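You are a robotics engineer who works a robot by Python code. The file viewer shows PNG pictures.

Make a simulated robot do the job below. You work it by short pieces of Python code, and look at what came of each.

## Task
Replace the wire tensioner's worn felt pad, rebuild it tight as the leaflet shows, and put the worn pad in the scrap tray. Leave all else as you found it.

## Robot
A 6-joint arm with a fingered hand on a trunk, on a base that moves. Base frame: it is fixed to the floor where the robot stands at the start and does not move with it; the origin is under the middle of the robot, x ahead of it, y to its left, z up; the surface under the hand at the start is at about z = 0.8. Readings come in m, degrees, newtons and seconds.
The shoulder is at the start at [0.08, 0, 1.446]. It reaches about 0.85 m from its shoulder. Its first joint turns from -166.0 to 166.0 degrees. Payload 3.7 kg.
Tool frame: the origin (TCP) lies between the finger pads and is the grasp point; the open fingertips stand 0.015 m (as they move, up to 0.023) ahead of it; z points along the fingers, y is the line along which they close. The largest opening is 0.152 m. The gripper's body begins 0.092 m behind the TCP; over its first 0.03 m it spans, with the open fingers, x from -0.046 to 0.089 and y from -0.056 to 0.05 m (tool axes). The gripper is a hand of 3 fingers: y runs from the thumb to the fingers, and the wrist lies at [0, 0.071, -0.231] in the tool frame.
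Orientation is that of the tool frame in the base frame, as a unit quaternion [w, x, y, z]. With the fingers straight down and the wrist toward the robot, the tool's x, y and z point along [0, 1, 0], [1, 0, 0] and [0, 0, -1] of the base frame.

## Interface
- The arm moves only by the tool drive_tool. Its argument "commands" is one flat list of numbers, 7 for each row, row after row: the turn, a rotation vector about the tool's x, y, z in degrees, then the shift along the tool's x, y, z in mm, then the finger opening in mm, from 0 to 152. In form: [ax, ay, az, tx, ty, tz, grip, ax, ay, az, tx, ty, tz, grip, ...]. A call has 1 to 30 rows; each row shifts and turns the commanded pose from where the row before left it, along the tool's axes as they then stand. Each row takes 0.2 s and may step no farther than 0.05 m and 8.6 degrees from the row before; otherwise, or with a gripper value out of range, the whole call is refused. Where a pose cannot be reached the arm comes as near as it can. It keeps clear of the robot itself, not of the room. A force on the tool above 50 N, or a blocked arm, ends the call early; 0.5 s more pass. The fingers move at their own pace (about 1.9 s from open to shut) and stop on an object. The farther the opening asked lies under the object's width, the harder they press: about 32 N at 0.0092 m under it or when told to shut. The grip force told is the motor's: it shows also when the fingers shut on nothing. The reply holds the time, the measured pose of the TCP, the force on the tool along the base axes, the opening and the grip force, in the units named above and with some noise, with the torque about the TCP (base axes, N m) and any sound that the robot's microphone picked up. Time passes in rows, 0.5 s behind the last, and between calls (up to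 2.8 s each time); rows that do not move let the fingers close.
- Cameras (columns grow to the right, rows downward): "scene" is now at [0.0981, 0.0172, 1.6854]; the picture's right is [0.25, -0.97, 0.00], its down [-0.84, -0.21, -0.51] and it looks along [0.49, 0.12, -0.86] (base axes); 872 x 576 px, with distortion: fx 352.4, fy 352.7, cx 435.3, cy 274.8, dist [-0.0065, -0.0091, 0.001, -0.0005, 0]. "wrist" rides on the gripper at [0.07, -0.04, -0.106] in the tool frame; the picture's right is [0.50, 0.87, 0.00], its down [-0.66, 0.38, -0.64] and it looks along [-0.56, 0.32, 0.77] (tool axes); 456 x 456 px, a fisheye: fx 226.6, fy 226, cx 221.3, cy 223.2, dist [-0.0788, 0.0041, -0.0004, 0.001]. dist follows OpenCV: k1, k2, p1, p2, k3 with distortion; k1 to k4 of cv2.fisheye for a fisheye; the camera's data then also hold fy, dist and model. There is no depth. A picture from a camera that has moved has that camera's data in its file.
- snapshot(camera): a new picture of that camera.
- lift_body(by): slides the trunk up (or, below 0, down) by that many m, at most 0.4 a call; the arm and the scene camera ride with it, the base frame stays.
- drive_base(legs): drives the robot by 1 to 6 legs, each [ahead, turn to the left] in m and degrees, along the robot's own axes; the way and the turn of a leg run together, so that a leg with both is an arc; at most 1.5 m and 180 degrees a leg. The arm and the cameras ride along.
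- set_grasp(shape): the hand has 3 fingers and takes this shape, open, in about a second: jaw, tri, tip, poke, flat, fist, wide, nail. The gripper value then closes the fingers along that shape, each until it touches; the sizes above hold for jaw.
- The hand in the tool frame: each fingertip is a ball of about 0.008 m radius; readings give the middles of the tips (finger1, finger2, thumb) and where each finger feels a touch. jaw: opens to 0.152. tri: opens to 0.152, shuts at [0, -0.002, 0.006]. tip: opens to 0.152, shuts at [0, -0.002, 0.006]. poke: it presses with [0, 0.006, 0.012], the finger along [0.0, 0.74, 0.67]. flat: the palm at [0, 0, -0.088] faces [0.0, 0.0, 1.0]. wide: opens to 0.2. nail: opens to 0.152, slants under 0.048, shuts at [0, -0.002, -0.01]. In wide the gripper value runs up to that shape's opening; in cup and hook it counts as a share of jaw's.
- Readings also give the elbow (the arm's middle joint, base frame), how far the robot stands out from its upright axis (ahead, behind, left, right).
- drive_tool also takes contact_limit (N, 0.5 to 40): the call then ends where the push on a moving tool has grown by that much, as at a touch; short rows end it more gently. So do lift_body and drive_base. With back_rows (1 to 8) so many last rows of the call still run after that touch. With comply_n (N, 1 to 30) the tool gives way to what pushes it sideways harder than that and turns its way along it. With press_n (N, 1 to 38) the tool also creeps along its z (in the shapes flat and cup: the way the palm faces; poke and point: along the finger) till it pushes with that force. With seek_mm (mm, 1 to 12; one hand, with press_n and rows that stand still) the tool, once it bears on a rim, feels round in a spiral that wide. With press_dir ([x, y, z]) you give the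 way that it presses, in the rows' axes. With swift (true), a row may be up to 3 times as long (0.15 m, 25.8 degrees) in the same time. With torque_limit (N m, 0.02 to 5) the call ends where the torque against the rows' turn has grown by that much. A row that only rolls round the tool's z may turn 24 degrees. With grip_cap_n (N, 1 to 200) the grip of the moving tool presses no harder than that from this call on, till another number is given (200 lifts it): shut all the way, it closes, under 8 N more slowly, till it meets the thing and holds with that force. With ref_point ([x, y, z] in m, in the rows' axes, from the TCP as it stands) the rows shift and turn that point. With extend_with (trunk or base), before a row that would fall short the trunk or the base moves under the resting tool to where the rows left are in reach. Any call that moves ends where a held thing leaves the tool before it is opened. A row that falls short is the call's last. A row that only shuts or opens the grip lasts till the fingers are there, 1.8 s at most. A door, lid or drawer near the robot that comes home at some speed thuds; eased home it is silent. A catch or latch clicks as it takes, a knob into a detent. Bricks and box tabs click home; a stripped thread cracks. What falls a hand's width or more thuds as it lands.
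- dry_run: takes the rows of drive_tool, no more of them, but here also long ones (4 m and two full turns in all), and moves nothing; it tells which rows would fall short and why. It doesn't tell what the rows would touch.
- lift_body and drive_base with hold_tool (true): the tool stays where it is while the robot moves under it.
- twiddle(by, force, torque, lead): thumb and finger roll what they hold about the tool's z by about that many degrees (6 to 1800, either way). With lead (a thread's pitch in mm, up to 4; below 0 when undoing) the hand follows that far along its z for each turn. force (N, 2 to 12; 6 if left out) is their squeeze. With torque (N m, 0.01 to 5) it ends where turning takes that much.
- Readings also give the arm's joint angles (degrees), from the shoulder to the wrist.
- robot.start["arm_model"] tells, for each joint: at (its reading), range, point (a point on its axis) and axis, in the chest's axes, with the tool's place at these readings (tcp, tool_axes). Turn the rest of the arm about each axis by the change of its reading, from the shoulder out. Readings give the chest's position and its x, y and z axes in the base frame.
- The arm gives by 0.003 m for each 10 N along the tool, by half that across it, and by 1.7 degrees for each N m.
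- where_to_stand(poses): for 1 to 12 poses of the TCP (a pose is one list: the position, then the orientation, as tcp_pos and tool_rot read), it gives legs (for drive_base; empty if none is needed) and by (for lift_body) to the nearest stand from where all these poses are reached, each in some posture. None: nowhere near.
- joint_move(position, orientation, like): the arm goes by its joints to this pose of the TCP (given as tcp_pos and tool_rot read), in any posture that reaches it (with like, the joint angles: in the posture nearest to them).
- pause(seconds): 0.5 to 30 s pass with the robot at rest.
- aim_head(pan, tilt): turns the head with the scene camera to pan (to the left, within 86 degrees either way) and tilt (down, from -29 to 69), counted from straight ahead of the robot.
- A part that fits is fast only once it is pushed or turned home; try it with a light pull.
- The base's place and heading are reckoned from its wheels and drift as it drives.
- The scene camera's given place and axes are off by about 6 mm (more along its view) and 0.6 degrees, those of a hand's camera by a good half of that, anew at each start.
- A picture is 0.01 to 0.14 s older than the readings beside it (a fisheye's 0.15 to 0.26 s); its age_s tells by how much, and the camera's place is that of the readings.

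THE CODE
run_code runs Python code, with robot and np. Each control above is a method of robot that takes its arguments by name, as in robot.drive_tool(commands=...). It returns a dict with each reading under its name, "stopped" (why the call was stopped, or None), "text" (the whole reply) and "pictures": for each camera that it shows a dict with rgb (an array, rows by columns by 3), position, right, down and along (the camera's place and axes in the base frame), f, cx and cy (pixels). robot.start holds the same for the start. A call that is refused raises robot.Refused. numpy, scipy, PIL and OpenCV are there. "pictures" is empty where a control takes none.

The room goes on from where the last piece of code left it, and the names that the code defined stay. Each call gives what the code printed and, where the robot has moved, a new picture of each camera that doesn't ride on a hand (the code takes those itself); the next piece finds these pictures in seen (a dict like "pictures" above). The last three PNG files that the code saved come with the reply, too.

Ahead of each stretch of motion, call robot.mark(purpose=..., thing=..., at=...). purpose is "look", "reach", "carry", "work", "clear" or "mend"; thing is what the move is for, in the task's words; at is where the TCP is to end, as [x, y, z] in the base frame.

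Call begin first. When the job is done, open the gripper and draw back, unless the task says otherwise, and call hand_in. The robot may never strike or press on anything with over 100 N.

Request:
begin()

```text
The code runs in /workdir/runs/start0.
clock: 0.0
tcp_pos: [0.5279, -0.0927, 0.9228]
tool_rot: [0.0, 0.707, 0.707, 0.0]
wrist_force: [-0.1, -0.2, -0.5]
ft_torque: [0.03, -0.01, 0.0]
finger_gap: 0.1519
finger_force: 0.0
shape: jaw
fingertips: [[0.0722, 0.042, 0.0061], [-0.0729, 0.0424, 0.0057], [0.0002, -0.0849, 0.0058]]
joint angles: [10.1, 49.6, 0.0, 26.2, -7.2, -115.2, -10.9]
elbow: [0.3579, -0.0497, 1.2528]
trunk travel left (down, up): [-0.807, 0.033]
robot x, y, heading: [-0.0014, 0.0016, 0.1]
stands out: [0.655, 0.268, 0.304, 0.304]
chest position: [-0.001, 0.0001, 1.4463]
chest axes: [[1.0, 0.0, 0.0], [0.0, 1.0, 0.0], [0.0, 0.0, 1.0]]
head pan, tilt: [14.2, 59.5]
at 0 s; pictures: scene
```

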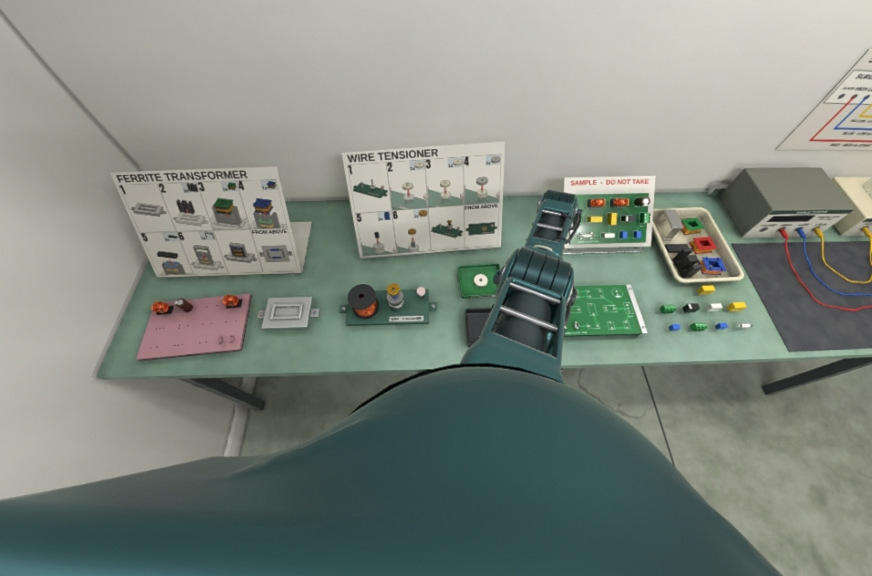

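```python
import cv2, numpy as np, json
from PIL import Image
print(robot.start.keys())
for k,v in robot.start.items():
    if k not in('pictures',): print(k, v)
s=robot.snapshot(camera='scene'); w=robot.snapshot(camera='wrist')
print(s.keys())
S=s['pictures']['scene']; W=w['pictures']['wrist']
print({k:v for k,v in S.items() if k!='rgb'}); print({k:v for k,v in W.items() if k!='rgb'})
def crop(p,x0,y0,x1,y1,sc,name):
    im=Image.fromarray(p['rgb'] if isinstance(p,dict) else p).crop((x0,y0,x1,y1)).resize((int((x1-x0)*sc),int((y1-y0)*sc)),Image.BICUBIC); im.save(name)
crop(S,330,130,520,270,6,'a.png'); crop(S,320,250,530,370,6,'b.png'); crop(W,0,0,456,456,2,'c.png')
```

```text
dict_keys(['stopped', 'text', 'clock', 'tcp_pos', 'tool_rot', 'wrist_force', 'ft_torque', 'finger_gap', 'finger_force', 'shape', 'fingertips', 'joint angles', 'elbow', 'trunk travel left (down, up)', 'robot x, y, heading', 'stands out', 'chest position', 'chest axes', 'head pan, tilt', 'pictures', 'arm_model'])
stopped None
text clock: 0.0
tcp_pos: [0.5279, -0.0927, 0.9228]
tool_rot: [0.0, 0.707, 0.707, 0.0]
wrist_force: [-0.1, -0.2, -0.5]
ft_torque: [0.03, -0.01, 0.0]
finger_gap: 0.1519
finger_force: 0.0
shape: jaw
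fingertips: [[0.0722, 0.042, 0.0061], [-0.0729, 0.0424, 0.0057], [0.0002, -0.0849, 0.0058]]
joint angles: [10.1, 49.6, 0.0, 26.2, -7.2, -115.2, -10.9]
elbow: [0.3579, -0.0497, 1.2528]
trunk travel left (down, up): [-0.807, 0.033]
robot x, y, heading: [-0.0014, 0.0016, 0.1]
stands out: [0.655, 0.268, 0.304, 0.304]
chest position: [-0.001, 0.0001, 1.4463]
chest axes: [[1.0, 0.0, 0.0], [0.0, 1.0, 0.0], [0.0, 0.0, 1.0]]
head pan, tilt: [14.2, 59.5]
clock 0.0
tcp_pos [0.5279, -0.0927, 0.9228]
tool_rot [0.0, 0.707, 0.707, 0.0]
wrist_force [-0.1, -0.2, -0.5]
ft_torque [0.03, -0.01, 0.0]
finger_gap 0.1519
finger_force 0.0
shape jaw
fingertips [[0.0722, 0.042, 0.0061], [-0.0729, 0.0424, 0.0057], [0.0002, -0.0849, 0.0058]]
joint angles [10.1, 49.6, 0.0, 26.2, -7.2, -115.2, -10.9]
elbow [0.3579, -0.0497, 1.2528]
trunk travel left (down, up) [-0.807, 0.033]
robot x, y, heading [-0.0014, 0.0016, 0.1]
stands out [0.655, 0.268, 0.304, 0.304]
chest position [-0.001, 0.0001, 1.4463]
chest axes [[1.0, 0.0, 0.0], [0.0, 1.0, 0.0], [0.0, 0.0, 1.0]]
head pan, tilt [14.2, 59.5]
arm_model {'at': [10.13, 49.56, 0.0, 26.23, -7.18, -115.17, -10.86], 'range': [[-164.0, 164.0], [-66.0, 124.0], [0.0, 0.0], [2.0, 147.0], [-164.0, 164.0], [-115.0, 55.0], [-172.0, 172.0]], 'point': [[0.0799, 0.0001, 0.0983], [0.0799, 0.0, 0.0001], [0.1566, -0.0137, -0.0664], [0.358, -0.0496, -0.1946], [0.4295, -0.0624, -0.2492], [0.5993, -0.0928, -0.2929], [0.5543, -0.0928, -0.3465]], 'axis': [[0.0, 0.0, -1.0], [-0.1759, -0.9844, 0.0], [0.0, 0.0, 0.0], [-0.1759, -0.9844, 0.0], [0.9543, -0.1705, -0.2455], [-0.1443, -0.9821, 0.1212], [-0.6427, -0.0001, -0.7661]], 'slides': [False, False, False, False, False, False, False], 'tcp': [0.5286, -0.0928, -0.5235], 'tool_axes': [[-0.0001, 1.0, -0.0001], [1.0, 0.0001, 0.0001], [0.0001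, -0.0001, -1.0]]}
dict_keys(['stopped', 'text', 'taken', 'pictures'])
{'position': array([0.0981, 0.0172, 1.6854]), 'right': array([ 0.2458, -0.9693,  0.    ]), 'down': array([-0.8351, -0.2117, -0.5077]), 'along': array([ 0.4921,  0.1248, -0.8615]), 'f': 352.4, 'cx': 435.3, 'cy': 274.8, 'fy': 352.7, 'dist': array([-0.0065, -0.0091,  0.001 , -0.0005,  0.    ]), 'model': 'radial', 'age_s': 0.017}
{'position': array([ 0.4874, -0.0212,  1.0292]), 'right': array([ 8.655e-01,  5.009e-01, -5.000e-04]), 'down': array([ 0.3833, -0.6617,  0.6443]), 'along': array([ 0.3224, -0.5579, -0.7648]), 'f': 226.6, 'cx': 221.3, 'cy': 223.2, 'fy': 226.0, 'dist': array([-0.0788,  0.0041, -0.0004,  0.001 ]), 'model': 'fisheye', 'age_s': 0.211}
at 0 s; pictures: a.png, b.png, c.png
```

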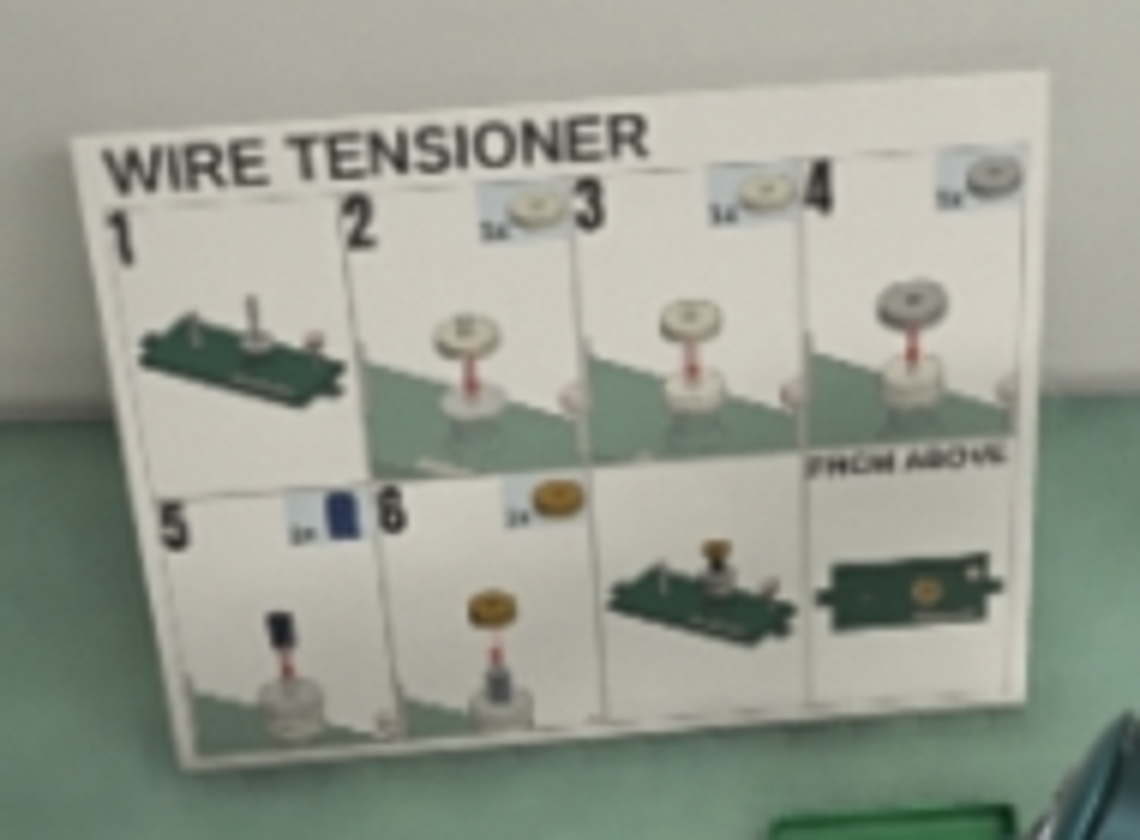

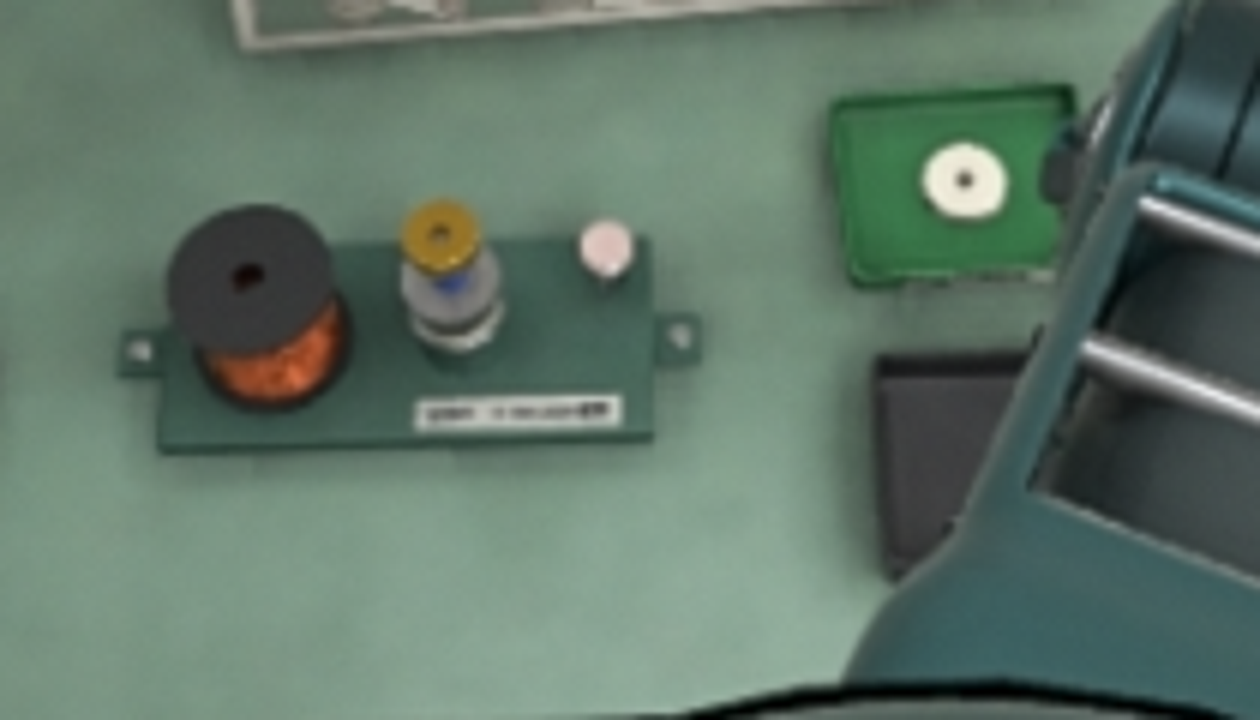

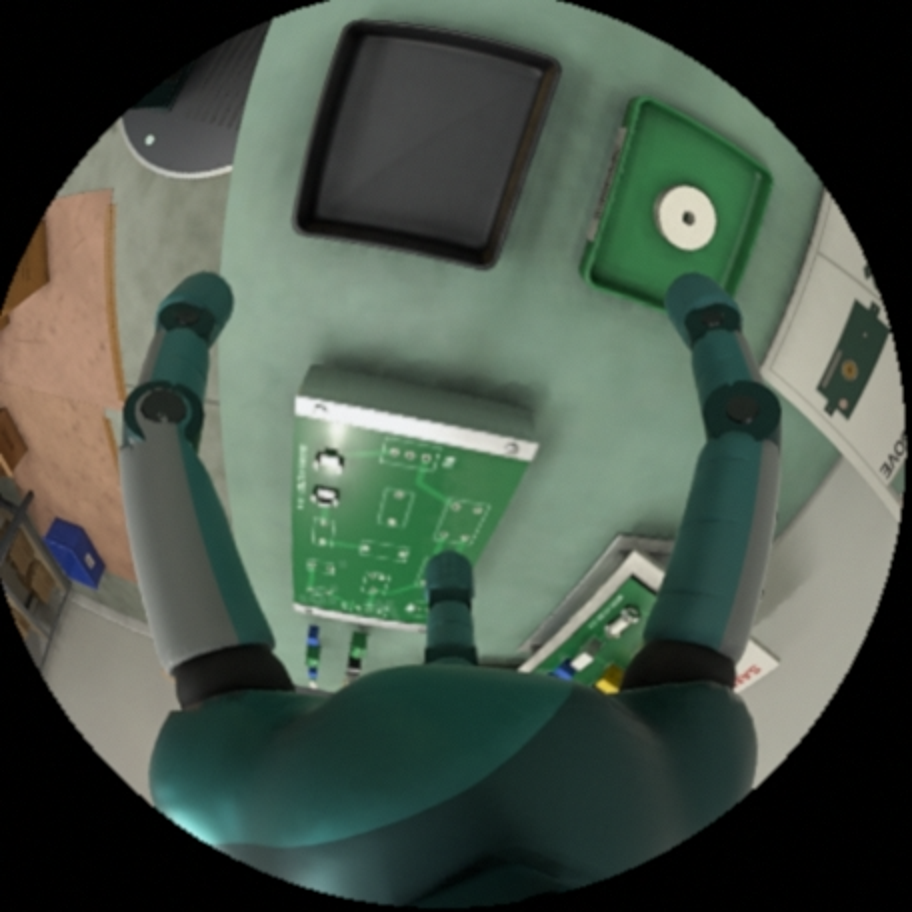

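```python
def avg(cam,n=8):
    ps=[robot.snapshot(camera=cam)['pictures'][cam] for i in range(n)]
    p=dict(ps[-1]); p['rgb']=np.clip(np.mean([q['rgb'].astype(float) for q in ps],0),0,255).astype(np.uint8)
    p['position']=np.mean([q['position'] for q in ps],0)
    return p
S0=avg('scene',16); W0=avg('wrist',12)
def crop(p,x0,y0,x1,y1,sc,name):
    im=Image.fromarray(p['rgb'] if isinstance(p,dict) else p).crop((x0,y0,x1,y1)).resize((int((x1-x0)*sc),int((y1-y0)*sc)),Image.LANCZOS); im.save(name)
crop(S0,335,135,515,265,7,'a.png'); crop(S0,370,275,430,325,18,'b.png'); crop(W0,270,30,400,170,7,'c.png')
def ray(p,u,v):
    K=np.array([[p['f'],0,p['cx']],[0,p['fy'],p['cy']],[0,0,1]])
    pt=np.array([[[u,v]]],float)
    if p['model']=='fisheye':
        xd=(u-p['cx'])/p['f']; yd=(v-p['cy'])/p['fy']; rd=np.hypot(xd,yd); th=rd; k=p['dist']
        for i in range(30):
            f=th*(1+k[0]*th**2+k[1]*th**4+k[2]*th**6+k[3]*th**8)-rd
            df=1+3*k[0]*th**2+5*k[1]*th**4+7*k[2]*th**6+9*k[3]*th**8
            th-=f/df
        d=np.array([np.sin(th)*xd/max(rd,1e-9),np.sin(th)*yd/max(rd,1e-9),np.cos(th)])
    else:
        x,y=cv2.undistortPoints(pt,K,np.array(p['dist']))[0,0]; d=np.array([x,y,1.])
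    r=d[0]*p['right']+d[1]*p['down']+d[2]*p['along']
    return r/np.linalg.norm(r)
def onz(p,u,v,z):
    r=ray(p,u,v); return p['position']+r*(z-p['position'][2])/r[2]
def proj(p,X):
    d=np.array(X)-p['position']; c=np.array([d@p['right'],d@p['down'],d@p['along']]); k=p['dist']
    if p['model']=='fisheye':
        r=np.hypot(c[0],c[1]); th=np.arctan2(r,c[2]); rd=th*(1+k[0]*th**2+k[1]*th**4+k[2]*th**6+k[3]*th**8)
        return np.array([p['cx']+p['f']*rd*c[0]/r,p['cy']+p['fy']*rd*c[1]/r])
    x,y=c[0]/c[2],c[1]/c[2]; r2=x*x+y*y; s=1+k[0]*r2+k[1]*r2*r2+k[4]*r2**3
    return np.array([p['cx']+p['f']*(x*s+2*k[2]*x*y+k[3]*(r2+2*x*x)),p['cy']+p['fy']*(y*s+k[2]*(r2+2*y*y)+2*k[3]*x*y)])
def tri(obs):
    A=np.zeros((3,3));b=np.zeros(3)
    for p,u,v in obs:
        r=ray(p,u,v);M=np.eye(3)-np.outer(r,r);A+=M;b+=M@p['position']
    X=np.linalg.solve(A,b)
    return X,[np.round(proj(p,X)-[u,v],2) for p,u,v in obs]
print(tri([(S0,320+965/6-.5,250+180/6-.5),(W0,688/2-.5,218/2-.5)]))
for n,(u,v,z) in dict(nut=(393,288.5,.86),base=(396.5,308,.81),c1=(346.5,325,.8),c2=(428.5,323,.8),spool=(361,295.5,.85),pin=(420.5,291,.83)).items(): print(n,onz(S0,u,v,z))
for uv in [(349/2,22/2),(560/2,62/2),(492/2,268/2),(295/2,228/2)]: print(onz(W0,*uv,.815))
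for uv in [(638/2,98/2),(772/2,178/2),(584/2,275/2)]: print(onz(W0,*uv,.81))
```

```text
(array([0.58943348, 0.01530184, 0.85154058]), [array([-0.03,  0.24]), array([0.6 , 0.46])])
nut [0.50103357 0.23536034 0.86      ]
base [0.47016833 0.22089349 0.81      ]
c1 [0.39335419 0.33857146 0.8       ]
c2 [0.4531404  0.12617411 0.8       ]
spool [0.46487824 0.31407475 0.85      ]
pin [0.52678727 0.16780153 0.83      ]
[0.41284364 0.02176547 0.815     ]
[0.5085118  0.04961299 0.815     ]
[ 0.54125726 -0.06618143  0.815     ]
[ 0.44469125 -0.0921775   0.815     ]
[0.55044194 0.06151541 0.81      ]
[0.64336969 0.09334636 0.81      ]
[ 0.58489869 -0.04317542  0.81      ]
at 0 s; pictures: a.png, b.png, c.png
```

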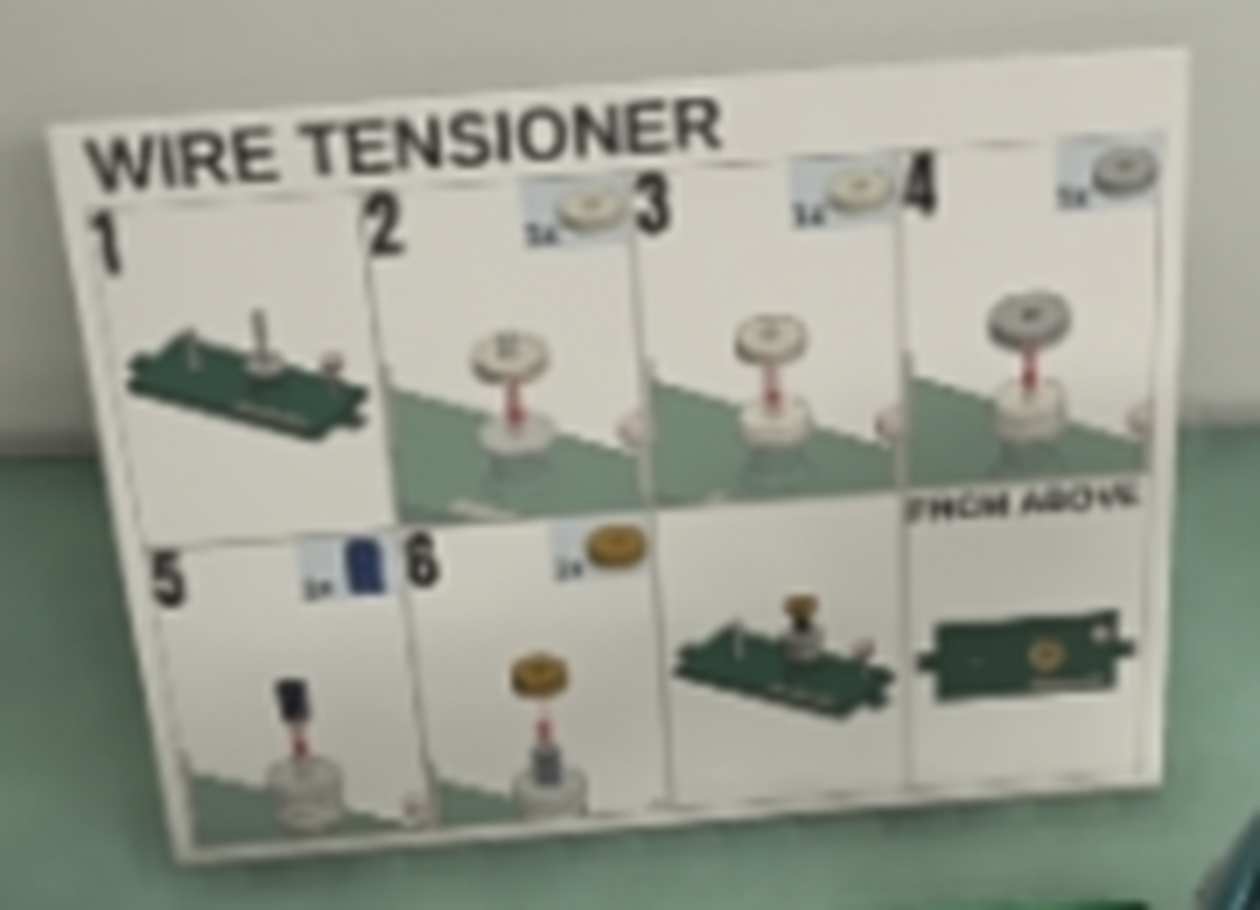

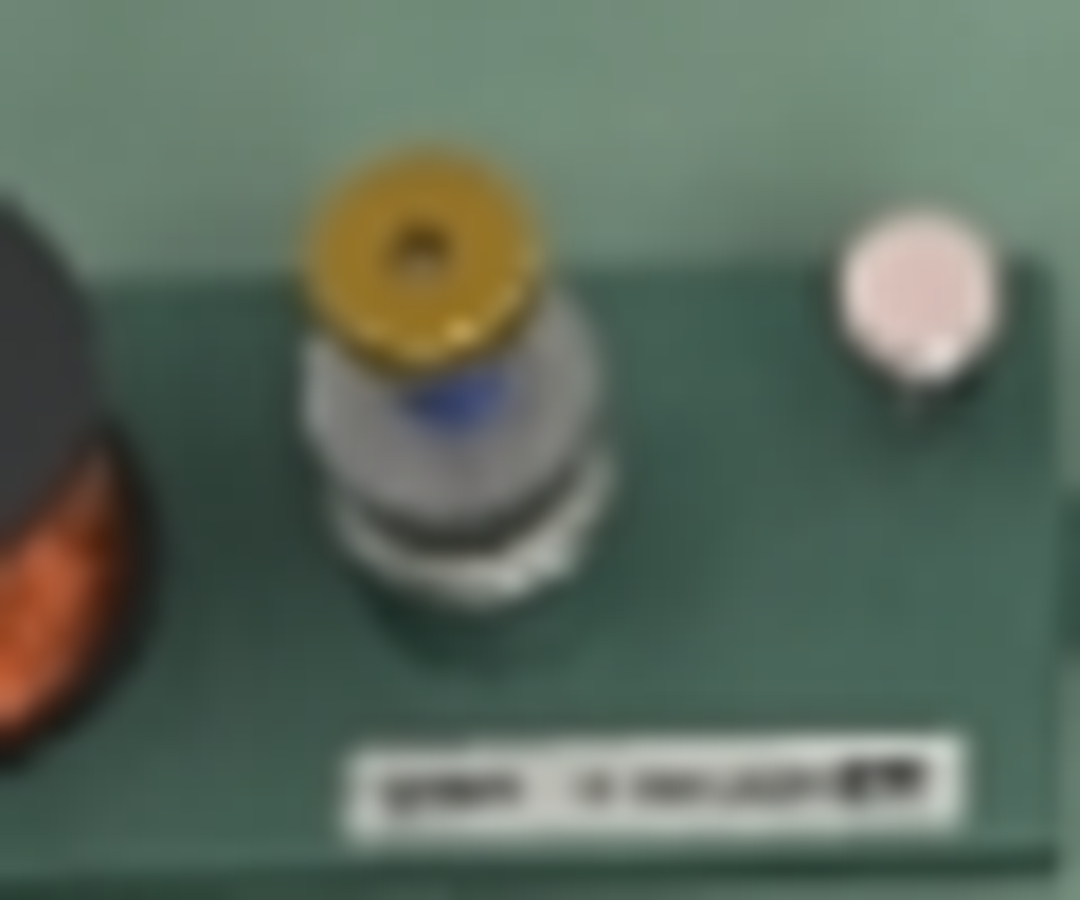

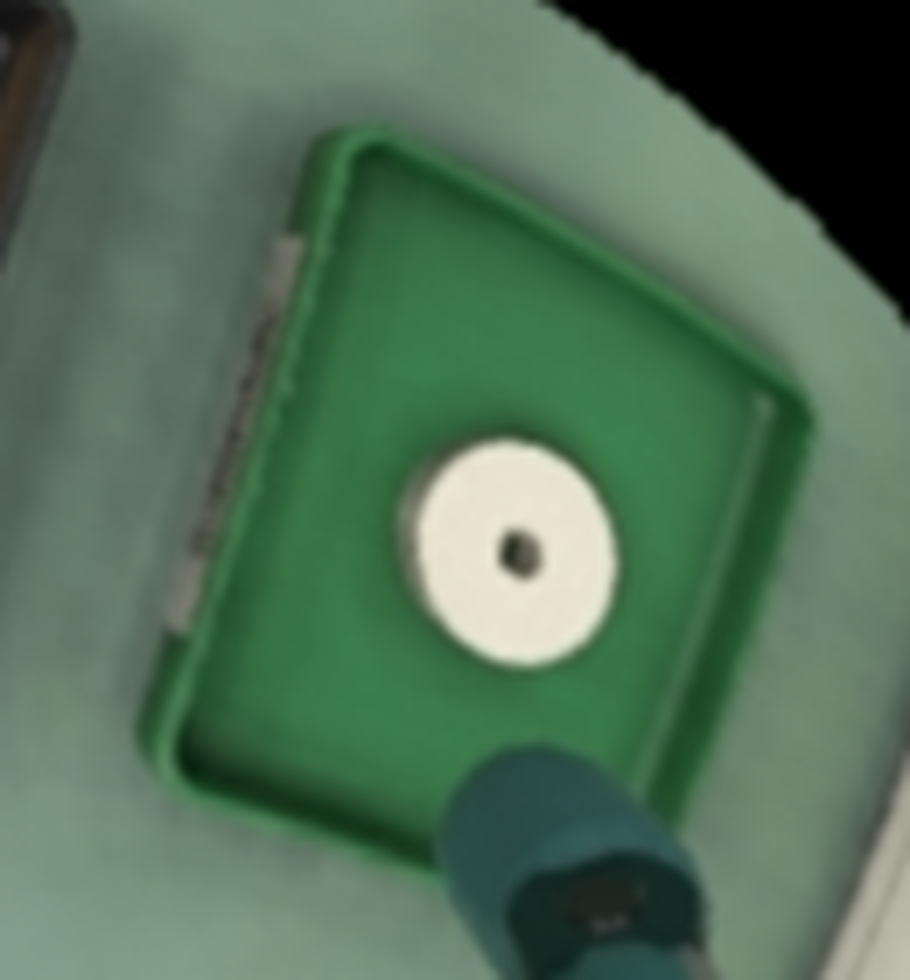

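```python
from scipy.spatial.transform import Rotation as Rot, Slerp
def q2R(q): return Rot.from_quat([q[1],q[2],q[3],q[0]]).as_matrix()
def R2q(R):
    q=Rot.from_matrix(R).as_quat(); return [float(q[3]),float(q[0]),float(q[1]),float(q[2])]
R0=np.array([[0,1,0],[1,0,0],[0,0,-1.]]).T
def Rd(yaw): return Rot.from_euler('z',yaw,degrees=True).as_matrix()@R0
cmd={'p':np.array([0.5279,-0.0927,0.9228]),'R':R0.copy(),'g':152.}
def rows_for(poses,p=None,R=None):
    p=cmd['p'].copy() if p is None else np.array(p); R=cmd['R'].copy() if R is None else R
    out=[]
    for (p1,R1,g) in poses:
        rv=Rot.from_matrix(R.T@R1).as_rotvec(degrees=True); t=R.T@(np.array(p1)-p)*1000
        out+= [*map(float,rv),*map(float,t),float(g)]; p=np.array(p1); R=R1
    return out
for n,uv in dict(l1=(360.5,259),l2=(501.5,247.5),e1=(97,378),e2=(800,358),pad=(480.5,279.5),t1=(458.5,267),t2=(498.5,264.5),t3=(461.5,297.5),s1=(465.5,309),s2=(467.5,346)).items(): print(n,onz(S0,*uv,.8).round(4))
print(onz(W0,343.5,108.5,.81))
for yaw in (0,-15,15):
  for P in [(0.48,0.225,0.95),(0.48,0.225,0.82),(0.61,0.02,0.82),(0.61,0.02,0.9),(0.48,-0.02,0.83),(0.42,0.12,0.81)]:
    r=robot.dry_run(commands=rows_for([(P,Rd(yaw),60)])); print(yaw,P,r['text'])
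```

```text
l1 [0.602  0.3762 0.8   ]
l2 [ 0.7475 -0.027   0.8   ]
e1 [0.1029 0.8978 0.8   ]
e2 [ 0.5951 -0.8392  0.8   ]
pad [0.6207 0.0148 0.8   ]
t1 [0.6466 0.0856 0.8   ]
t2 [ 0.6844 -0.0277  0.8   ]
t3 [0.5503 0.0559 0.8   ]
s1 [0.5183 0.0378 0.8   ]
s2 [0.4159 0.0112 0.8   ]
[0.61235121 0.02368343 0.81      ]
0 (0.48, 0.225, 0.95) would fall short: row 1 (row 1: joint 5 at its end (1 is at the shoulder); short by 0.317 m and 0.0 degrees; no clear posture reaches the last pose from here; it does with the base 0.45 m ahead and 0.0 to the left; with extend_with the robot looks for a place from which the rows are in reach)
fingertips at the last pose, as now bent (base frame): [[0.523, 0.298, 0.944], [0.523, 0.152, 0.944], [0.397, 0.225, 0.944]]
0 (0.48, 0.225, 0.82) would fall short: row 1 (row 1: the arm is stretched; short by 0.157 m and 0.0 degrees; the last pose is in reach with the trunk moved by -0.1 m; with extend_with the robot looks for a place from which the rows are in reach)
fingertips at the last pose, as now bent (base frame): [[0.523, 0.298, 0.814], [0.523, 0.152, 0.814], [0.397, 0.225, 0.814]]
0 (0.61, 0.02, 0.82) would fall short: row 1 (row 1: the arm is stretched; short by 0.165 m and 0.0 degrees; no clear posture reaches the last pose from here; with extend_with the robot looks for a place from which the rows are in reach)
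fingertips at the last pose, as now bent (base frame): [[0.653, 0.093, 0.814], [0.653, -0.053, 0.814], [0.527, 0.02, 0.814]]
0 (0.61, 0.02, 0.9) would fall short: row 1 (row 1: the arm is stretched; short by 0.13 m and 0.0 degrees; no clear posture reaches the last pose from here; with extend_with the robot looks for a place from which the rows are in reach)
fingertips at the last pose, as now bent (base frame): [[0.653, 0.093, 0.894], [0.653, -0.053, 0.894], [0.527, 0.02, 0.894]]
0 (0.48, -0.02, 0.83) every row is in reach
fingertips at the last pose, as now bent (base frame): [[0.523, 0.053, 0.824], [0.523, -0.093, 0.824], [0.397, -0.02, 0.824]]
0 (0.42, 0.12, 0.81) would fall short: row 1 (row 1: joint 5 at its end (1 is at the shoulder); short by 0.253 m and 0.0 degrees; another posture of the arm reaches the last pose; with extend_with the robot looks for a place from which the rows are in reach)
fingertips at the last pose, as now bent (base frame): [[0.463, 0.193, 0.804], [0.463, 0.047, 0.804], [0.337, 0.12, 0.804]]
-15 (0.48, 0.225, 0.95) would fall short: row 1 (row 1: joint 5 at its end (1 is at the shoulder); short by 0.317 m and 15.0 degrees; no clear posture reaches the last pose from here; it does with the base 0.45 m ahead and 0.0 to the left; it does with the tool turned by [15.0, -26.0, 0.0] degrees about the base axes; with extend_with the robot looks for a place from which the rows are in reach)
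fingertips at the last pose, as now bent (base frame): [[0.54, 0.285, 0.944], [0.502, 0.144, 0.944], [0.4, 0.247, 0.944]]
-15 (0.48, 0.225, 0.82) would fall short: row 1 (row 1: the arm is stretched; short by 0.143 m and 6.0 degrees; the last pose is in reach with the trunk moved by -0.1 m; with extend_with the robot looks for a place from which the rows are in reach)
fingertips at the last pose, as now bent (base frame): [[0.54, 0.285, 0.814], [0.502, 0.143, 0.814], [0.4, 0.247, 0.814]]
-15 (0.61, 0.02, 0.82) would fall short: row 1 (row 1: the arm is stretched; short by 0.166 m and 14.0 degrees; no clear posture reaches the last pose from here; with extend_with the robot looks for a place from which the rows are in reach)
fingertips at the last pose, as now bent (base frame): [[0.67, 0.08, 0.814], [0.632, -0.061, 0.814], [0.53, 0.042, 0.814]]
-15 (0.61, 0.02, 0.9) would fall short: row 1 (row 1: the arm is stretched; short by 0.13 m and 14.0 degrees; no clear posture reaches the last pose from here; with extend_with the robot looks for a place from which the rows are in reach)
fingertips at the last pose, as now bent (base frame): [[0.67, 0.08, 0.894], [0.632, -0.061, 0.894], [0.53, 0.042, 0.894]]
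-15 (0.48, -0.02, 0.83) every row is in reach
fingertips at the last pose, as now bent (base frame): [[0.54, 0.04, 0.824], [0.502, -0.102, 0.824], [0.4, 0.002, 0.824]]
-15 (0.42, 0.12, 0.81) would fall short: row 1 (row 1: joint 5 at its end (1 is at the shoulder); short by 0.253 m and 14.0 degrees; another posture of the arm reaches the last pose; with extend_with the robot looks for a place from which the rows are in reach)
fingertips at the last pose, as now bent (base frame): [[0.48, 0.18, 0.804], [0.442, 0.038, 0.804], [0.34, 0.142, 0.804]]
15 (0.48, 0.225, 0.95) would fall short: row 1 (row 1: joint 5 at its end (1 is at the shoulder); short by 0.317 m and 15.0 degrees; no clear posture reaches the last pose from here; it does with the base 0.6 m ahead and 0.0 to the left; with extend_with the robot looks for a place from which the rows are in reach)
fingertips at the last pose, as now bent (base frame): [[0.502, 0.306, 0.944], [0.54, 0.165, 0.944], [0.4, 0.203, 0.944]]
15 (0.48, 0.225, 0.82) would fall short: row 1 (row 1: the arm is stretched; short by 0.162 m and 7.0 degrees; the last pose is in reach with the trunk moved by -0.1 m; with extend_with the robot looks for a place from which the rows are in reach)
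fingertips at the last pose, as now bent (base frame): [[0.502, 0.306, 0.814], [0.54, 0.165, 0.814], [0.4, 0.203, 0.814]]
15 (0.61, 0.02, 0.82) would fall short: row 1 (row 1: the arm is stretched; short by 0.165 m and 14.0 degrees; no clear posture reaches the last pose from here; with extend_with the robot looks for a place from which the rows are in reach)
fingertips at the last pose, as now bent (base frame): [[0.632, 0.101, 0.814], [0.67, -0.04, 0.814], [0.53, -0.002, 0.814]]
15 (0.61, 0.02, 0.9) would fall short: row 1 (row 1: the arm is stretched; short by 0.129 m and 14.0 degrees; no clear posture reaches the last pose from here; with extend_with the robot looks for a place from which the rows are in reach)
fingertips at the last pose, as now bent (base frame): [[0.632, 0.101, 0.894], [0.67, -0.04, 0.894], [0.53, -0.002, 0.894]]
15 (0.48, -0.02, 0.83) every row is in reach
fingertips at the last pose, as now bent (base frame): [[0.502, 0.061, 0.824], [0.54, -0.08, 0.824], [0.4, -0.042, 0.824]]
15 (0.42, 0.12, 0.81) would fall short: row 1 (row 1: joint 5 at its end (1 is at the shoulder); short by 0.253 m and 14.0 degrees; another posture of the arm reaches the last pose; with extend_with the robot looks for a place from which the rows are in reach)
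fingertips at the last pose, as now bent (base frame): [[0.442, 0.201, 0.804], [0.48, 0.06, 0.804], [0.34, 0.098, 0.804]]
at 0 s; pictures: scene
```

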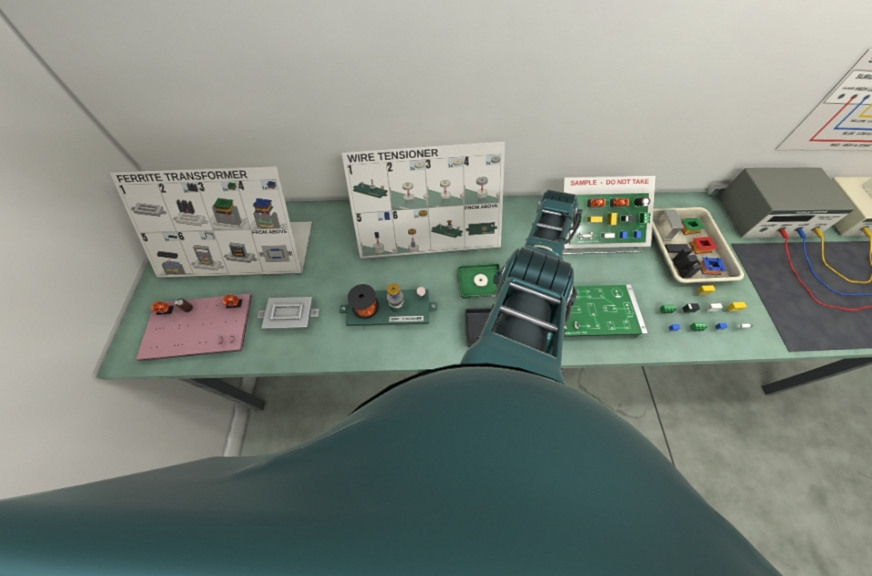

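```python
from scipy.optimize import least_squares
AM=robot.start['arm_model']; q_at=np.array(AM['at']); rng=np.array(AM['range']); J=[0,1,3,4,5,6]
def fk(q,pts=False):
    R=np.eye(3); t=np.zeros(3); P=[]
    for i in J:
        a=np.array(AM['axis'][i]); a=a/np.linalg.norm(a); c=np.array(AM['point'][i])
        P.append(R@c+t)
        Ri=Rot.from_rotvec(a*np.radians(q[i]-q_at[i])).as_matrix()
        t=R@(c-Ri@c)+t; R=R@Ri
    out=(R@np.array(AM['tcp'])+t, R@np.array(AM['tool_axes']).T)
    return out+(P,) if pts else out
def ik(p,R,q0,chest):
    def f(x):
        q=np.zeros(7); q[J]=x; a,B=fk(q)
        return np.r_[(a+chest-p)*1000,Rot.from_matrix(R.T@B).as_rotvec()*300]
    r=least_squares(f,np.array(q0)[J],max_nfev=60)
    q=np.zeros(7); q[J]=r.x
    return q,np.linalg.norm(r.fun)
def margin(q): return min(min(q[i]-rng[i,0],rng[i,1]-q[i]) for i in J)
chest0=np.array([-0.001,0,1.4463])
np.set_printoptions(suppress=True,precision=4,linewidth=160)
for dz in (0,-0.1,-0.2):
  ch=chest0+[0,0,dz]
  for sgn in (1,-1):
    q=q_at.copy()
    for yaw in range(0,181,30):
        q,e=ik(np.array([0.48,0.225,0.88]),Rd(sgn*yaw),q,ch)
        q2,e2=ik(np.array([0.615,0.02,0.82]),Rd(sgn*yaw),q,ch)
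        print(dz,sgn*yaw,q[J].round(0),round(e,1),round(margin(q)),'|',q2[J].round(0),round(e2,1),round(margin(q2)))
```

```text
0 0 [ -26.   51.   14.   16. -100.   23.] 11.1 12 | [ -2.  50.  14.   1. -93.   2.] 94.3 12
0 30 [ -29.   52.   14.   -0. -103.   -1.] 16.4 12 | [ -5.  49.  14. -16. -90. -21.] 89.8 12
0 60 [ -33.   51.   14.  -17. -100.  -24.] 10.6 12 | [ -8.  48.  14. -30. -81. -42.] 75.6 12
0 90 [-36.  57.  -3. -31. -82. -41.] 0.0 -5 | [ -9.  47.  13. -42. -68. -62.] 54.6 11
0 120 [-38.  65. -25. -49. -58. -48.] 0.0 -27 | [ -9.  45.  13. -49. -51. -82.] 31.4 11
0 150 [-37.  69. -40. -75. -38. -47.] 0.0 -42 | [  -7.   44.   13.  -47.  -31. -108.] 12.1 11
0 180 [ -34.   71.  -49. -119.  -25.  -31.] 0.0 -51 | [  -2.   44.   13. -185.   17.    7.] 3.7 -21
0 0 [ -26.   51.   14.   16. -100.   23.] 11.1 12 | [ -2.  50.  14.   1. -93.   2.] 94.3 12
0 -30 [-22.  57.  -2.  31. -83.  41.] 0.0 -4 | [  1.  49.  14.  18. -89.  24.] 88.3 12
0 -60 [-21.  65. -25.  48. -59.  48.] 0.0 -27 | [  4.  48.  14.  32. -80.  45.] 72.9 12
0 -90 [-21.  69. -39.  73. -39.  48.] 0.0 -41 | [  5.  47.  14.  43. -66.  64.] 51.2 12
0 -120 [-24.  71. -48. 117. -25.  32.] 0.0 -50 | [  4.  45.  14.  50. -48.  85.] 28.2 12
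0 -150 [-29.  71. -51. 178. -20.   1.] 0.0 -53 | [  2.  44.  14.  44. -29. 114.] 10.1 12
0 -180 [-34.  71. -49. 241. -25. -31.] 0.0 -77 | [ -2.  44.  13. 175.  17.   7.] 3.7 -11
-0.1 0 [ -25.   43.   52.   21. -130.   34.] 0.0 -15 | [  -2.   58.   14.    1. -105.    2.] 53.6 10
-0.1 30 [ -29.   45.   48.   -1. -133.   -1.] 0.0 -18 | [  -5.   57.   14.  -16. -102.  -24.] 48.6 12
-0.1 60 [ -33.   43.   53.  -22. -130.  -36.] 0.0 -15 | [ -8.  57.  13. -30. -93. -47.] 32.9 11
-0.1 90 [ -36.   37.   64.  -37. -121.  -68.] 0.0 -6 | [-10.  55.  13. -40. -79. -69.] 9.5 11
-0.1 120 [ -38.   30.   76.  -42. -108.  -95.] 0.0 7 | [  -9.   41.   43.  -39.  -72. -102.] 0.0 41
-0.1 150 [ -37.   24.   87.  -36.  -93. -120.] 0.0 22 | [  -7.   33.   58.  -26.  -60. -137.] 0.0 35
-0.1 180 [ -34.   19.   95.  -22.  -80. -149.] 0.0 23 | [  -2.   30.   63.   -2.  -54. -177.] 0.0 -5
-0.1 0 [ -25.   43.   52.   21. -130.   34.] 0.0 -15 | [  -2.   58.   14.    1. -105.    2.] 53.6 10
-0.1 -30 [ -22.   38.   63.   37. -122.   66.] 0.0 -7 | [   1.   57.   14.   18. -101.   27.] 47.0 12
-0.1 -60 [ -21.   31.   75.   42. -108.   94.] 0.0 7 | [  4.  56.  14.  32. -91.  50.] 29.9 12
-0.1 -90 [-21.  24.  87.  37. -93. 119.] 0.0 22 | [  5.  55.  14.  41. -77.  72.] 5.8 12
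-0.1 -120 [-24.  20.  94.  22. -81. 147.] 0.0 25 | [  5.  39.  46.  38. -71. 107.] 0.0 44
-0.1 -150 [-29.  18.  97.   1. -75. 179.] 0.0 -7 | [  2.  32.  60.  23. -59. 142.] 0.0 30
-0.1 -180 [-34.  19.  95. -22. -80. 211.] 0.0 -39 | [ -2.  30.  63.  -2. -54. 183.] 0.0 -11
-0.2 0 [ -25.   46.   68. -149. -212. -133.] 0.0 -97 | [  -2.   66.   13. -179. -243. -178.] 23.9 -128
-0.2 30 [ -29.   48.   65. -181. -207. -181.] 0.0 -92 | [  -5.   66.   14. -197. -246. -207.] 18.6 -131
-0.2 60 [ -33.   46.   69. -212. -213. -229.] 0.0 -98 | [  -8.   65.   14. -211. -256. -233.] 1.8 -141
-0.2 90 [ -36.   42.   78. -227. -225. -263.] 0.0 -110 | [ -10.   49.   50. -220. -257. -268.] 0.0 -142
-0.2 120 [ -38.   36.   89. -228. -239. -289.] 0.0 -124 | [  -9.   40.   67. -217. -270. -297.] 0.0 -155
-0.2 150 [ -37.   31.   99. -218. -253. -312.] 0.0 -140 | [  -7.   35.   78. -203. -281. -326.] 0.0 -166
-0.2 180 [ -34.   27.  106. -201. -262. -336.] 0.0 -164 | [  -2.   32.   82. -182. -286. -358.] 0.0 -186
-0.2 0 [ -25.   46.   68. -149. -212. -133.] 0.0 -97 | [  -2.   66.   13. -179. -243. -178.] 23.9 -128
-0.2 -30 [ -22.   42.   77. -133. -224.  -98.] 0.0 -109 | [   1.   66.   13. -160. -247. -149.] 16.8 -132
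-0.2 -60 [ -21.   36.   88. -132. -239.  -72.] 0.0 -124 | [   4.   61.   22. -146. -254. -121.] 0.0 -139
-0.2 -90 [ -21.   31.   99. -141. -252.  -49.] 0.0 -137 | [   5.   47.   53. -139. -259.  -88.] 0.0 -144
-0.2 -120 [ -24.   27.  106. -158. -262.  -26.] 0.0 -147 | [   5.   39.   69. -144. -272.  -59.] 0.0 -157
-0.2 -150 [ -29.   25.  109. -179. -266.   -1.] 0.0 -151 | [   2.   34.   78. -160. -282.  -30.] 0.0 -167
-0.2 -180 [ -34.   27.  106. -201. -262.   24.] 0.0 -147 | [  -2.   32.   82. -182. -286.    2.] 0.0 -171
at 0 s; pictures: none, as the robot has not moved
```

```python
qs=np.array([-38,30,0,76,-42,-108,-95.])
for dz in (-0.05,-0.08,-0.11):
  ch=chest0+[0,0,dz]
  for yaw in (105,120,135,150):
    o=[]
    for P in [(0.48,0.225,0.95),(0.48,0.225,0.90),(0.48,0.225,0.83),(0.615,0.02,0.81),(0.615,0.02,0.88),(0.48,-0.02,0.82),(0.47,0.1,0.81),(0.38,0.18,0.81),(0.38,0.18,0.89)]:
        q,e=ik(np.array(P),Rd(yaw),qs,ch); o.append(f"{q[3]:4.0f},{q[5]:5.0f},{q[6]:5.0f}"+('!' if e>1 else ' '))
    print(dz,yaw,'|'.join(o))
```

```text
-0.05 105   73, -118,  -85 |  64, -110,  -77 |  43,  -96,  -66 |  13,  -64,  -75!|  34,  -79,  -88 |  77,  -87,  -97 |  68,  -94,  -81 |  77, -107,  -70 |  94, -120,  -82 
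-0.05 120   79, -111,  -98 |  70, -103,  -91 |  52,  -90,  -80 |  13,  -55,  -86!|  47,  -75, -104 |  82,  -78, -111 |  73,  -86,  -94 |  81,  -99,  -82 |  98, -112,  -94 
-0.05 135   85, -103, -110 |  77,  -96, -104 |  60,  -83,  -94 |  19,  -48, -101 |  55,  -68, -120 |  85,  -69, -125 |  78,  -77, -107 |  86,  -91,  -94 | 102, -104, -105 
-0.05 150   90,  -96, -123 |  82,  -88, -117 |  67,  -76, -108 |  36,  -45, -125 |  61,  -62, -138 |  88,  -62, -143 |  82,  -69, -122 |  90,  -81, -106 | 106,  -95, -117 
-0.08 105   77, -122,  -89 |  70, -115,  -82 |  54, -103,  -71 |  13,  -67,  -77!|  45,  -86,  -94 |  84,  -92, -102 |  75,  -99,  -86 |  84, -112,  -74 |  99, -125,  -87 
-0.08 120   83, -115, -102 |  76, -108,  -95 |  61,  -96,  -85 |  27,  -64,  -94 |  55,  -80, -109 |  88,  -83, -115 |  80,  -91,  -98 |  88, -104,  -86 | 103, -117,  -98 
-0.08 135   89, -107, -114 |  82, -100, -108 |  68,  -89,  -98 |  42,  -59, -113 |  62,  -74, -124 |  92,  -75, -129 |  85,  -83, -111 |  92,  -96,  -98 | 107, -108, -109 
-0.08 150   94, -100, -126 |  87,  -93, -120 |  74,  -81, -112 |  49,  -53, -132 |  67,  -68, -141 |  95,  -68, -145 |  89,  -74, -126 |  96,  -87, -110 | 111, -100, -121 
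-0.11 105   81, -126,  -93 |  75, -119,  -86 |  62, -108,  -76 |  27,  -76,  -85 |  53,  -92,  -99 |  90,  -97, -106 |  82, -104,  -90 |  90, -117,  -78 | 103, -129,  -92 
-0.11 120   87, -118, -106 |  81, -112,  -99 |  68, -101,  -89 |  43,  -72, -102 |  62,  -86, -113 |  94,  -88, -118 |  87,  -96, -102 |  94, -109,  -90 | 107, -121, -103 
-0.11 135   92, -111, -118 |  86, -104, -111 |  75,  -94, -102 |  52,  -66, -119 |  68,  -79, -128 |  98,  -80, -132 |  91,  -88, -115 |  98, -101, -102 | 111, -113, -114 
-0.11 150   97, -105, -130 |  91,  -97, -124 |  80,  -86, -116 |  58,  -60, -137 |  73,  -74, -143 | 100,  -74, -148 |  95,  -80, -129 | 102,  -92, -114 | 115, -105, -125
at 0 s; pictures: none, as the robot has not moved
```

```python
cmd['yaw']=0.
def ss(t): return t*t*(3-2*t)
def path(p1,yaw1=None,g1=None,n=None,p0=None,yaw0=None,g0=None,step=0.03,smooth=True):
    p0=cmd['p'] if p0 is None else np.array(p0); yaw0=cmd['yaw'] if yaw0 is None else yaw0; g0=cmd['g'] if g0 is None else g0
    yaw1=yaw0 if yaw1 is None else yaw1; g1=g0 if g1 is None else g1; p1=np.array(p1,float)
    if n is None: n=int(max(2,np.ceil(np.linalg.norm(p1-p0)/step*(1.5 if smooth else 1)),np.ceil(abs(yaw1-yaw0)/8*(1.5 if smooth else 1))))
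    out=[]
    for i in range(1,n+1):
        t=ss(i/n) if smooth else i/n
        out.append((p0+(p1-p0)*t,yaw0+(yaw1-yaw0)*t,g1))
    return out
def torows(wp): return rows_for([(p,Rd(y),g) for p,y,g in wp])
wp=[]
p0=cmd['p']; p1=np.array([0.49,0.12,1.0])
N=17
for i in range(1,N+1):
    t=i/N
    p=p0+(p1-p0)*ss(t); p[2]=p0[2]+(p1[2]-p0[2])*ss(max(0,(t-0.25)/0.75))
    wp.append((p,135*t,80))
q=q_at.copy()
for p,y,g in wp:
    q,e=ik(p,Rd(y),q,chest0); print(p,round(y),q[J].round(0),round(e,1))
print(robot.dry_run(commands=torows(wp))['text'])
```

```text
[ 0.5275 -0.0906  0.9228] 8 [   9.   48.   30.  -12. -116.  -18.] 0.0
[ 0.5264 -0.0846  0.9228] 16 [   7.   45.   35.  -16. -117.  -26.] 0.0
[ 0.5248 -0.0752  0.9228] 24 [   5.   43.   41.  -21. -118.  -33.] 0.0
[ 0.5226 -0.0629  0.9228] 32 [   3.   40.   46.  -25. -118.  -40.] 0.0
[ 0.52   -0.0483  0.9236] 40 [   0.   37.   51.  -28. -118.  -47.] 0.0
[ 0.5171 -0.0319  0.9268] 48 [  -2.   35.   57.  -31. -118.  -54.] 0.0
[ 0.5139 -0.0142  0.932 ] 56 [  -5.   33.   62.  -34. -118.  -60.] 0.0
[0.5106 0.0043 0.9389] 64 [  -8.   31.   67.  -37. -118.  -67.] 0.0
[0.5073 0.023  0.947 ] 71 [ -11.   29.   71.  -39. -117.  -73.] 0.0
[0.504  0.0415 0.9557] 79 [ -14.   28.   76.  -40. -116.  -79.] 0.0
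[0.5008 0.0592 0.9648] 87 [ -17.   26.   80.  -42. -115.  -86.] 0.0
[0.4979 0.0756 0.9737] 95 [ -19.   25.   83.  -43. -113.  -92.] 0.0
[0.4953 0.0902 0.982 ] 103 [ -22.   25.   87.  -43. -111.  -98.] 0.0
[0.4931 0.1025 0.9892] 111 [ -23.   24.   90.  -43. -109. -104.] 0.0
[0.4915 0.1119 0.9949] 119 [ -25.   23.   93.  -42. -106. -110.] 0.0
[0.4904 0.1179 0.9986] 127 [ -25.   22.   95.  -40. -103. -116.] 0.0
[0.49 0.12 1.  ] 135 [ -25.   20.   98.  -38. -100. -123.] 0.0
would fall short: row 2, 4, 7 (row 2: joint 5 at its end (1 is at the shoulder); short by 0.004 m and 4.0 degrees; another posture of the arm reaches the last pose; with extend_with the robot looks for a place from which the rows are in reach)
fingertips at the last pose, as now bent (base frame): [[0.41, 0.098, 0.994], [0.513, 0.201, 0.994], [0.55, 0.061, 0.994]]
at 0 s; pictures: scene
```

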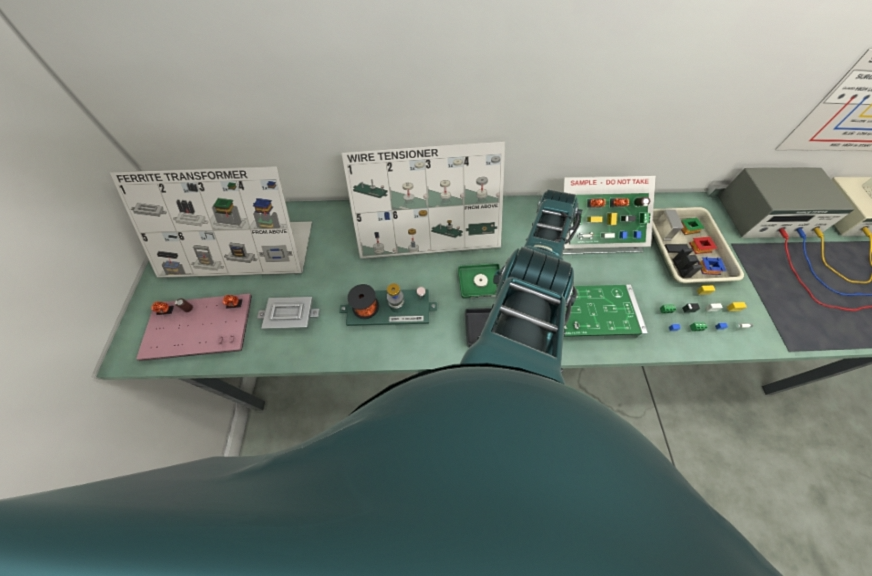

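```python
wp=[]
p0=cmd['p']; p1=np.array([0.50,0.12,1.0])
N=17
for i in range(1,N+1):
    t=i/N
    p=p0+(p1-p0)*ss(t); p[0]+=0.016*np.sin(np.pi*t**0.8); p[2]=p0[2]+(p1[2]-p0[2])*ss(max(0,(t-0.3)/0.7))-0.006*np.sin(np.pi*min(1,t/0.5))
    wp.append((p,135*t,80))
q=q_at.copy()
for p,y,g in wp:
    q,e=ik(p,Rd(y),q,chest0); print(p,round(y),q[J].round(0),round(e,1))
print(robot.dry_run(commands=torows(wp))['text'])
```

```text
[ 0.5327 -0.0906  0.9206] 8 [   9.   53.   18.  -11. -110.  -17.] 0.0
[ 0.5354 -0.0846  0.9188] 16 [   7.   52.   20.  -15. -109.  -23.] 0.0
[ 0.5369 -0.0752  0.9174] 24 [   5.   49.   26.  -19. -110.  -30.] 0.0
[ 0.5373 -0.0629  0.9168] 32 [   3.   46.   32.  -23. -111.  -37.] 0.0
[ 0.5369 -0.0483  0.917 ] 40 [   0.   43.   38.  -26. -112.  -43.] 0.0
[ 0.5356 -0.0319  0.9193] 48 [  -2.   40.   45.  -30. -112.  -50.] 0.0
[ 0.5336 -0.0142  0.9249] 56 [  -5.   38.   51.  -33. -113.  -57.] 0.0
[0.531  0.0043 0.9332] 64 [  -8.   35.   57.  -35. -113.  -64.] 0.0
[0.5279 0.023  0.9422] 71 [ -11.   33.   63.  -38. -113.  -71.] 0.0
[0.5245 0.0415 0.9513] 79 [ -14.   31.   68.  -39. -113.  -77.] 0.0
[0.5207 0.0592 0.9609] 87 [ -16.   30.   73.  -41. -112.  -84.] 0.0
[0.5169 0.0756 0.9706] 95 [ -19.   29.   77.  -42. -111.  -90.] 0.0
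[0.513  0.0902 0.9797] 103 [ -21.   27.   81.  -42. -109.  -97.] 0.0
[0.5093 0.1025 0.9878] 111 [ -23.   26.   85.  -42. -107. -103.] 0.0
[0.5058 0.1119 0.9942] 119 [ -24.   25.   89.  -41. -105. -110.] 0.0
[0.5026 0.1179 0.9985] 127 [ -25.   23.   92.  -40. -102. -116.] 0.0
[0.5  0.12 1.  ] 135 [ -25.   22.   95.  -38.  -99. -122.] 0.0
every row is in reach
fingertips at the last pose, as now bent (base frame): [[0.419, 0.098, 0.994], [0.523, 0.201, 0.994], [0.56, 0.06, 0.994]]
at 0 s; pictures: scene
```

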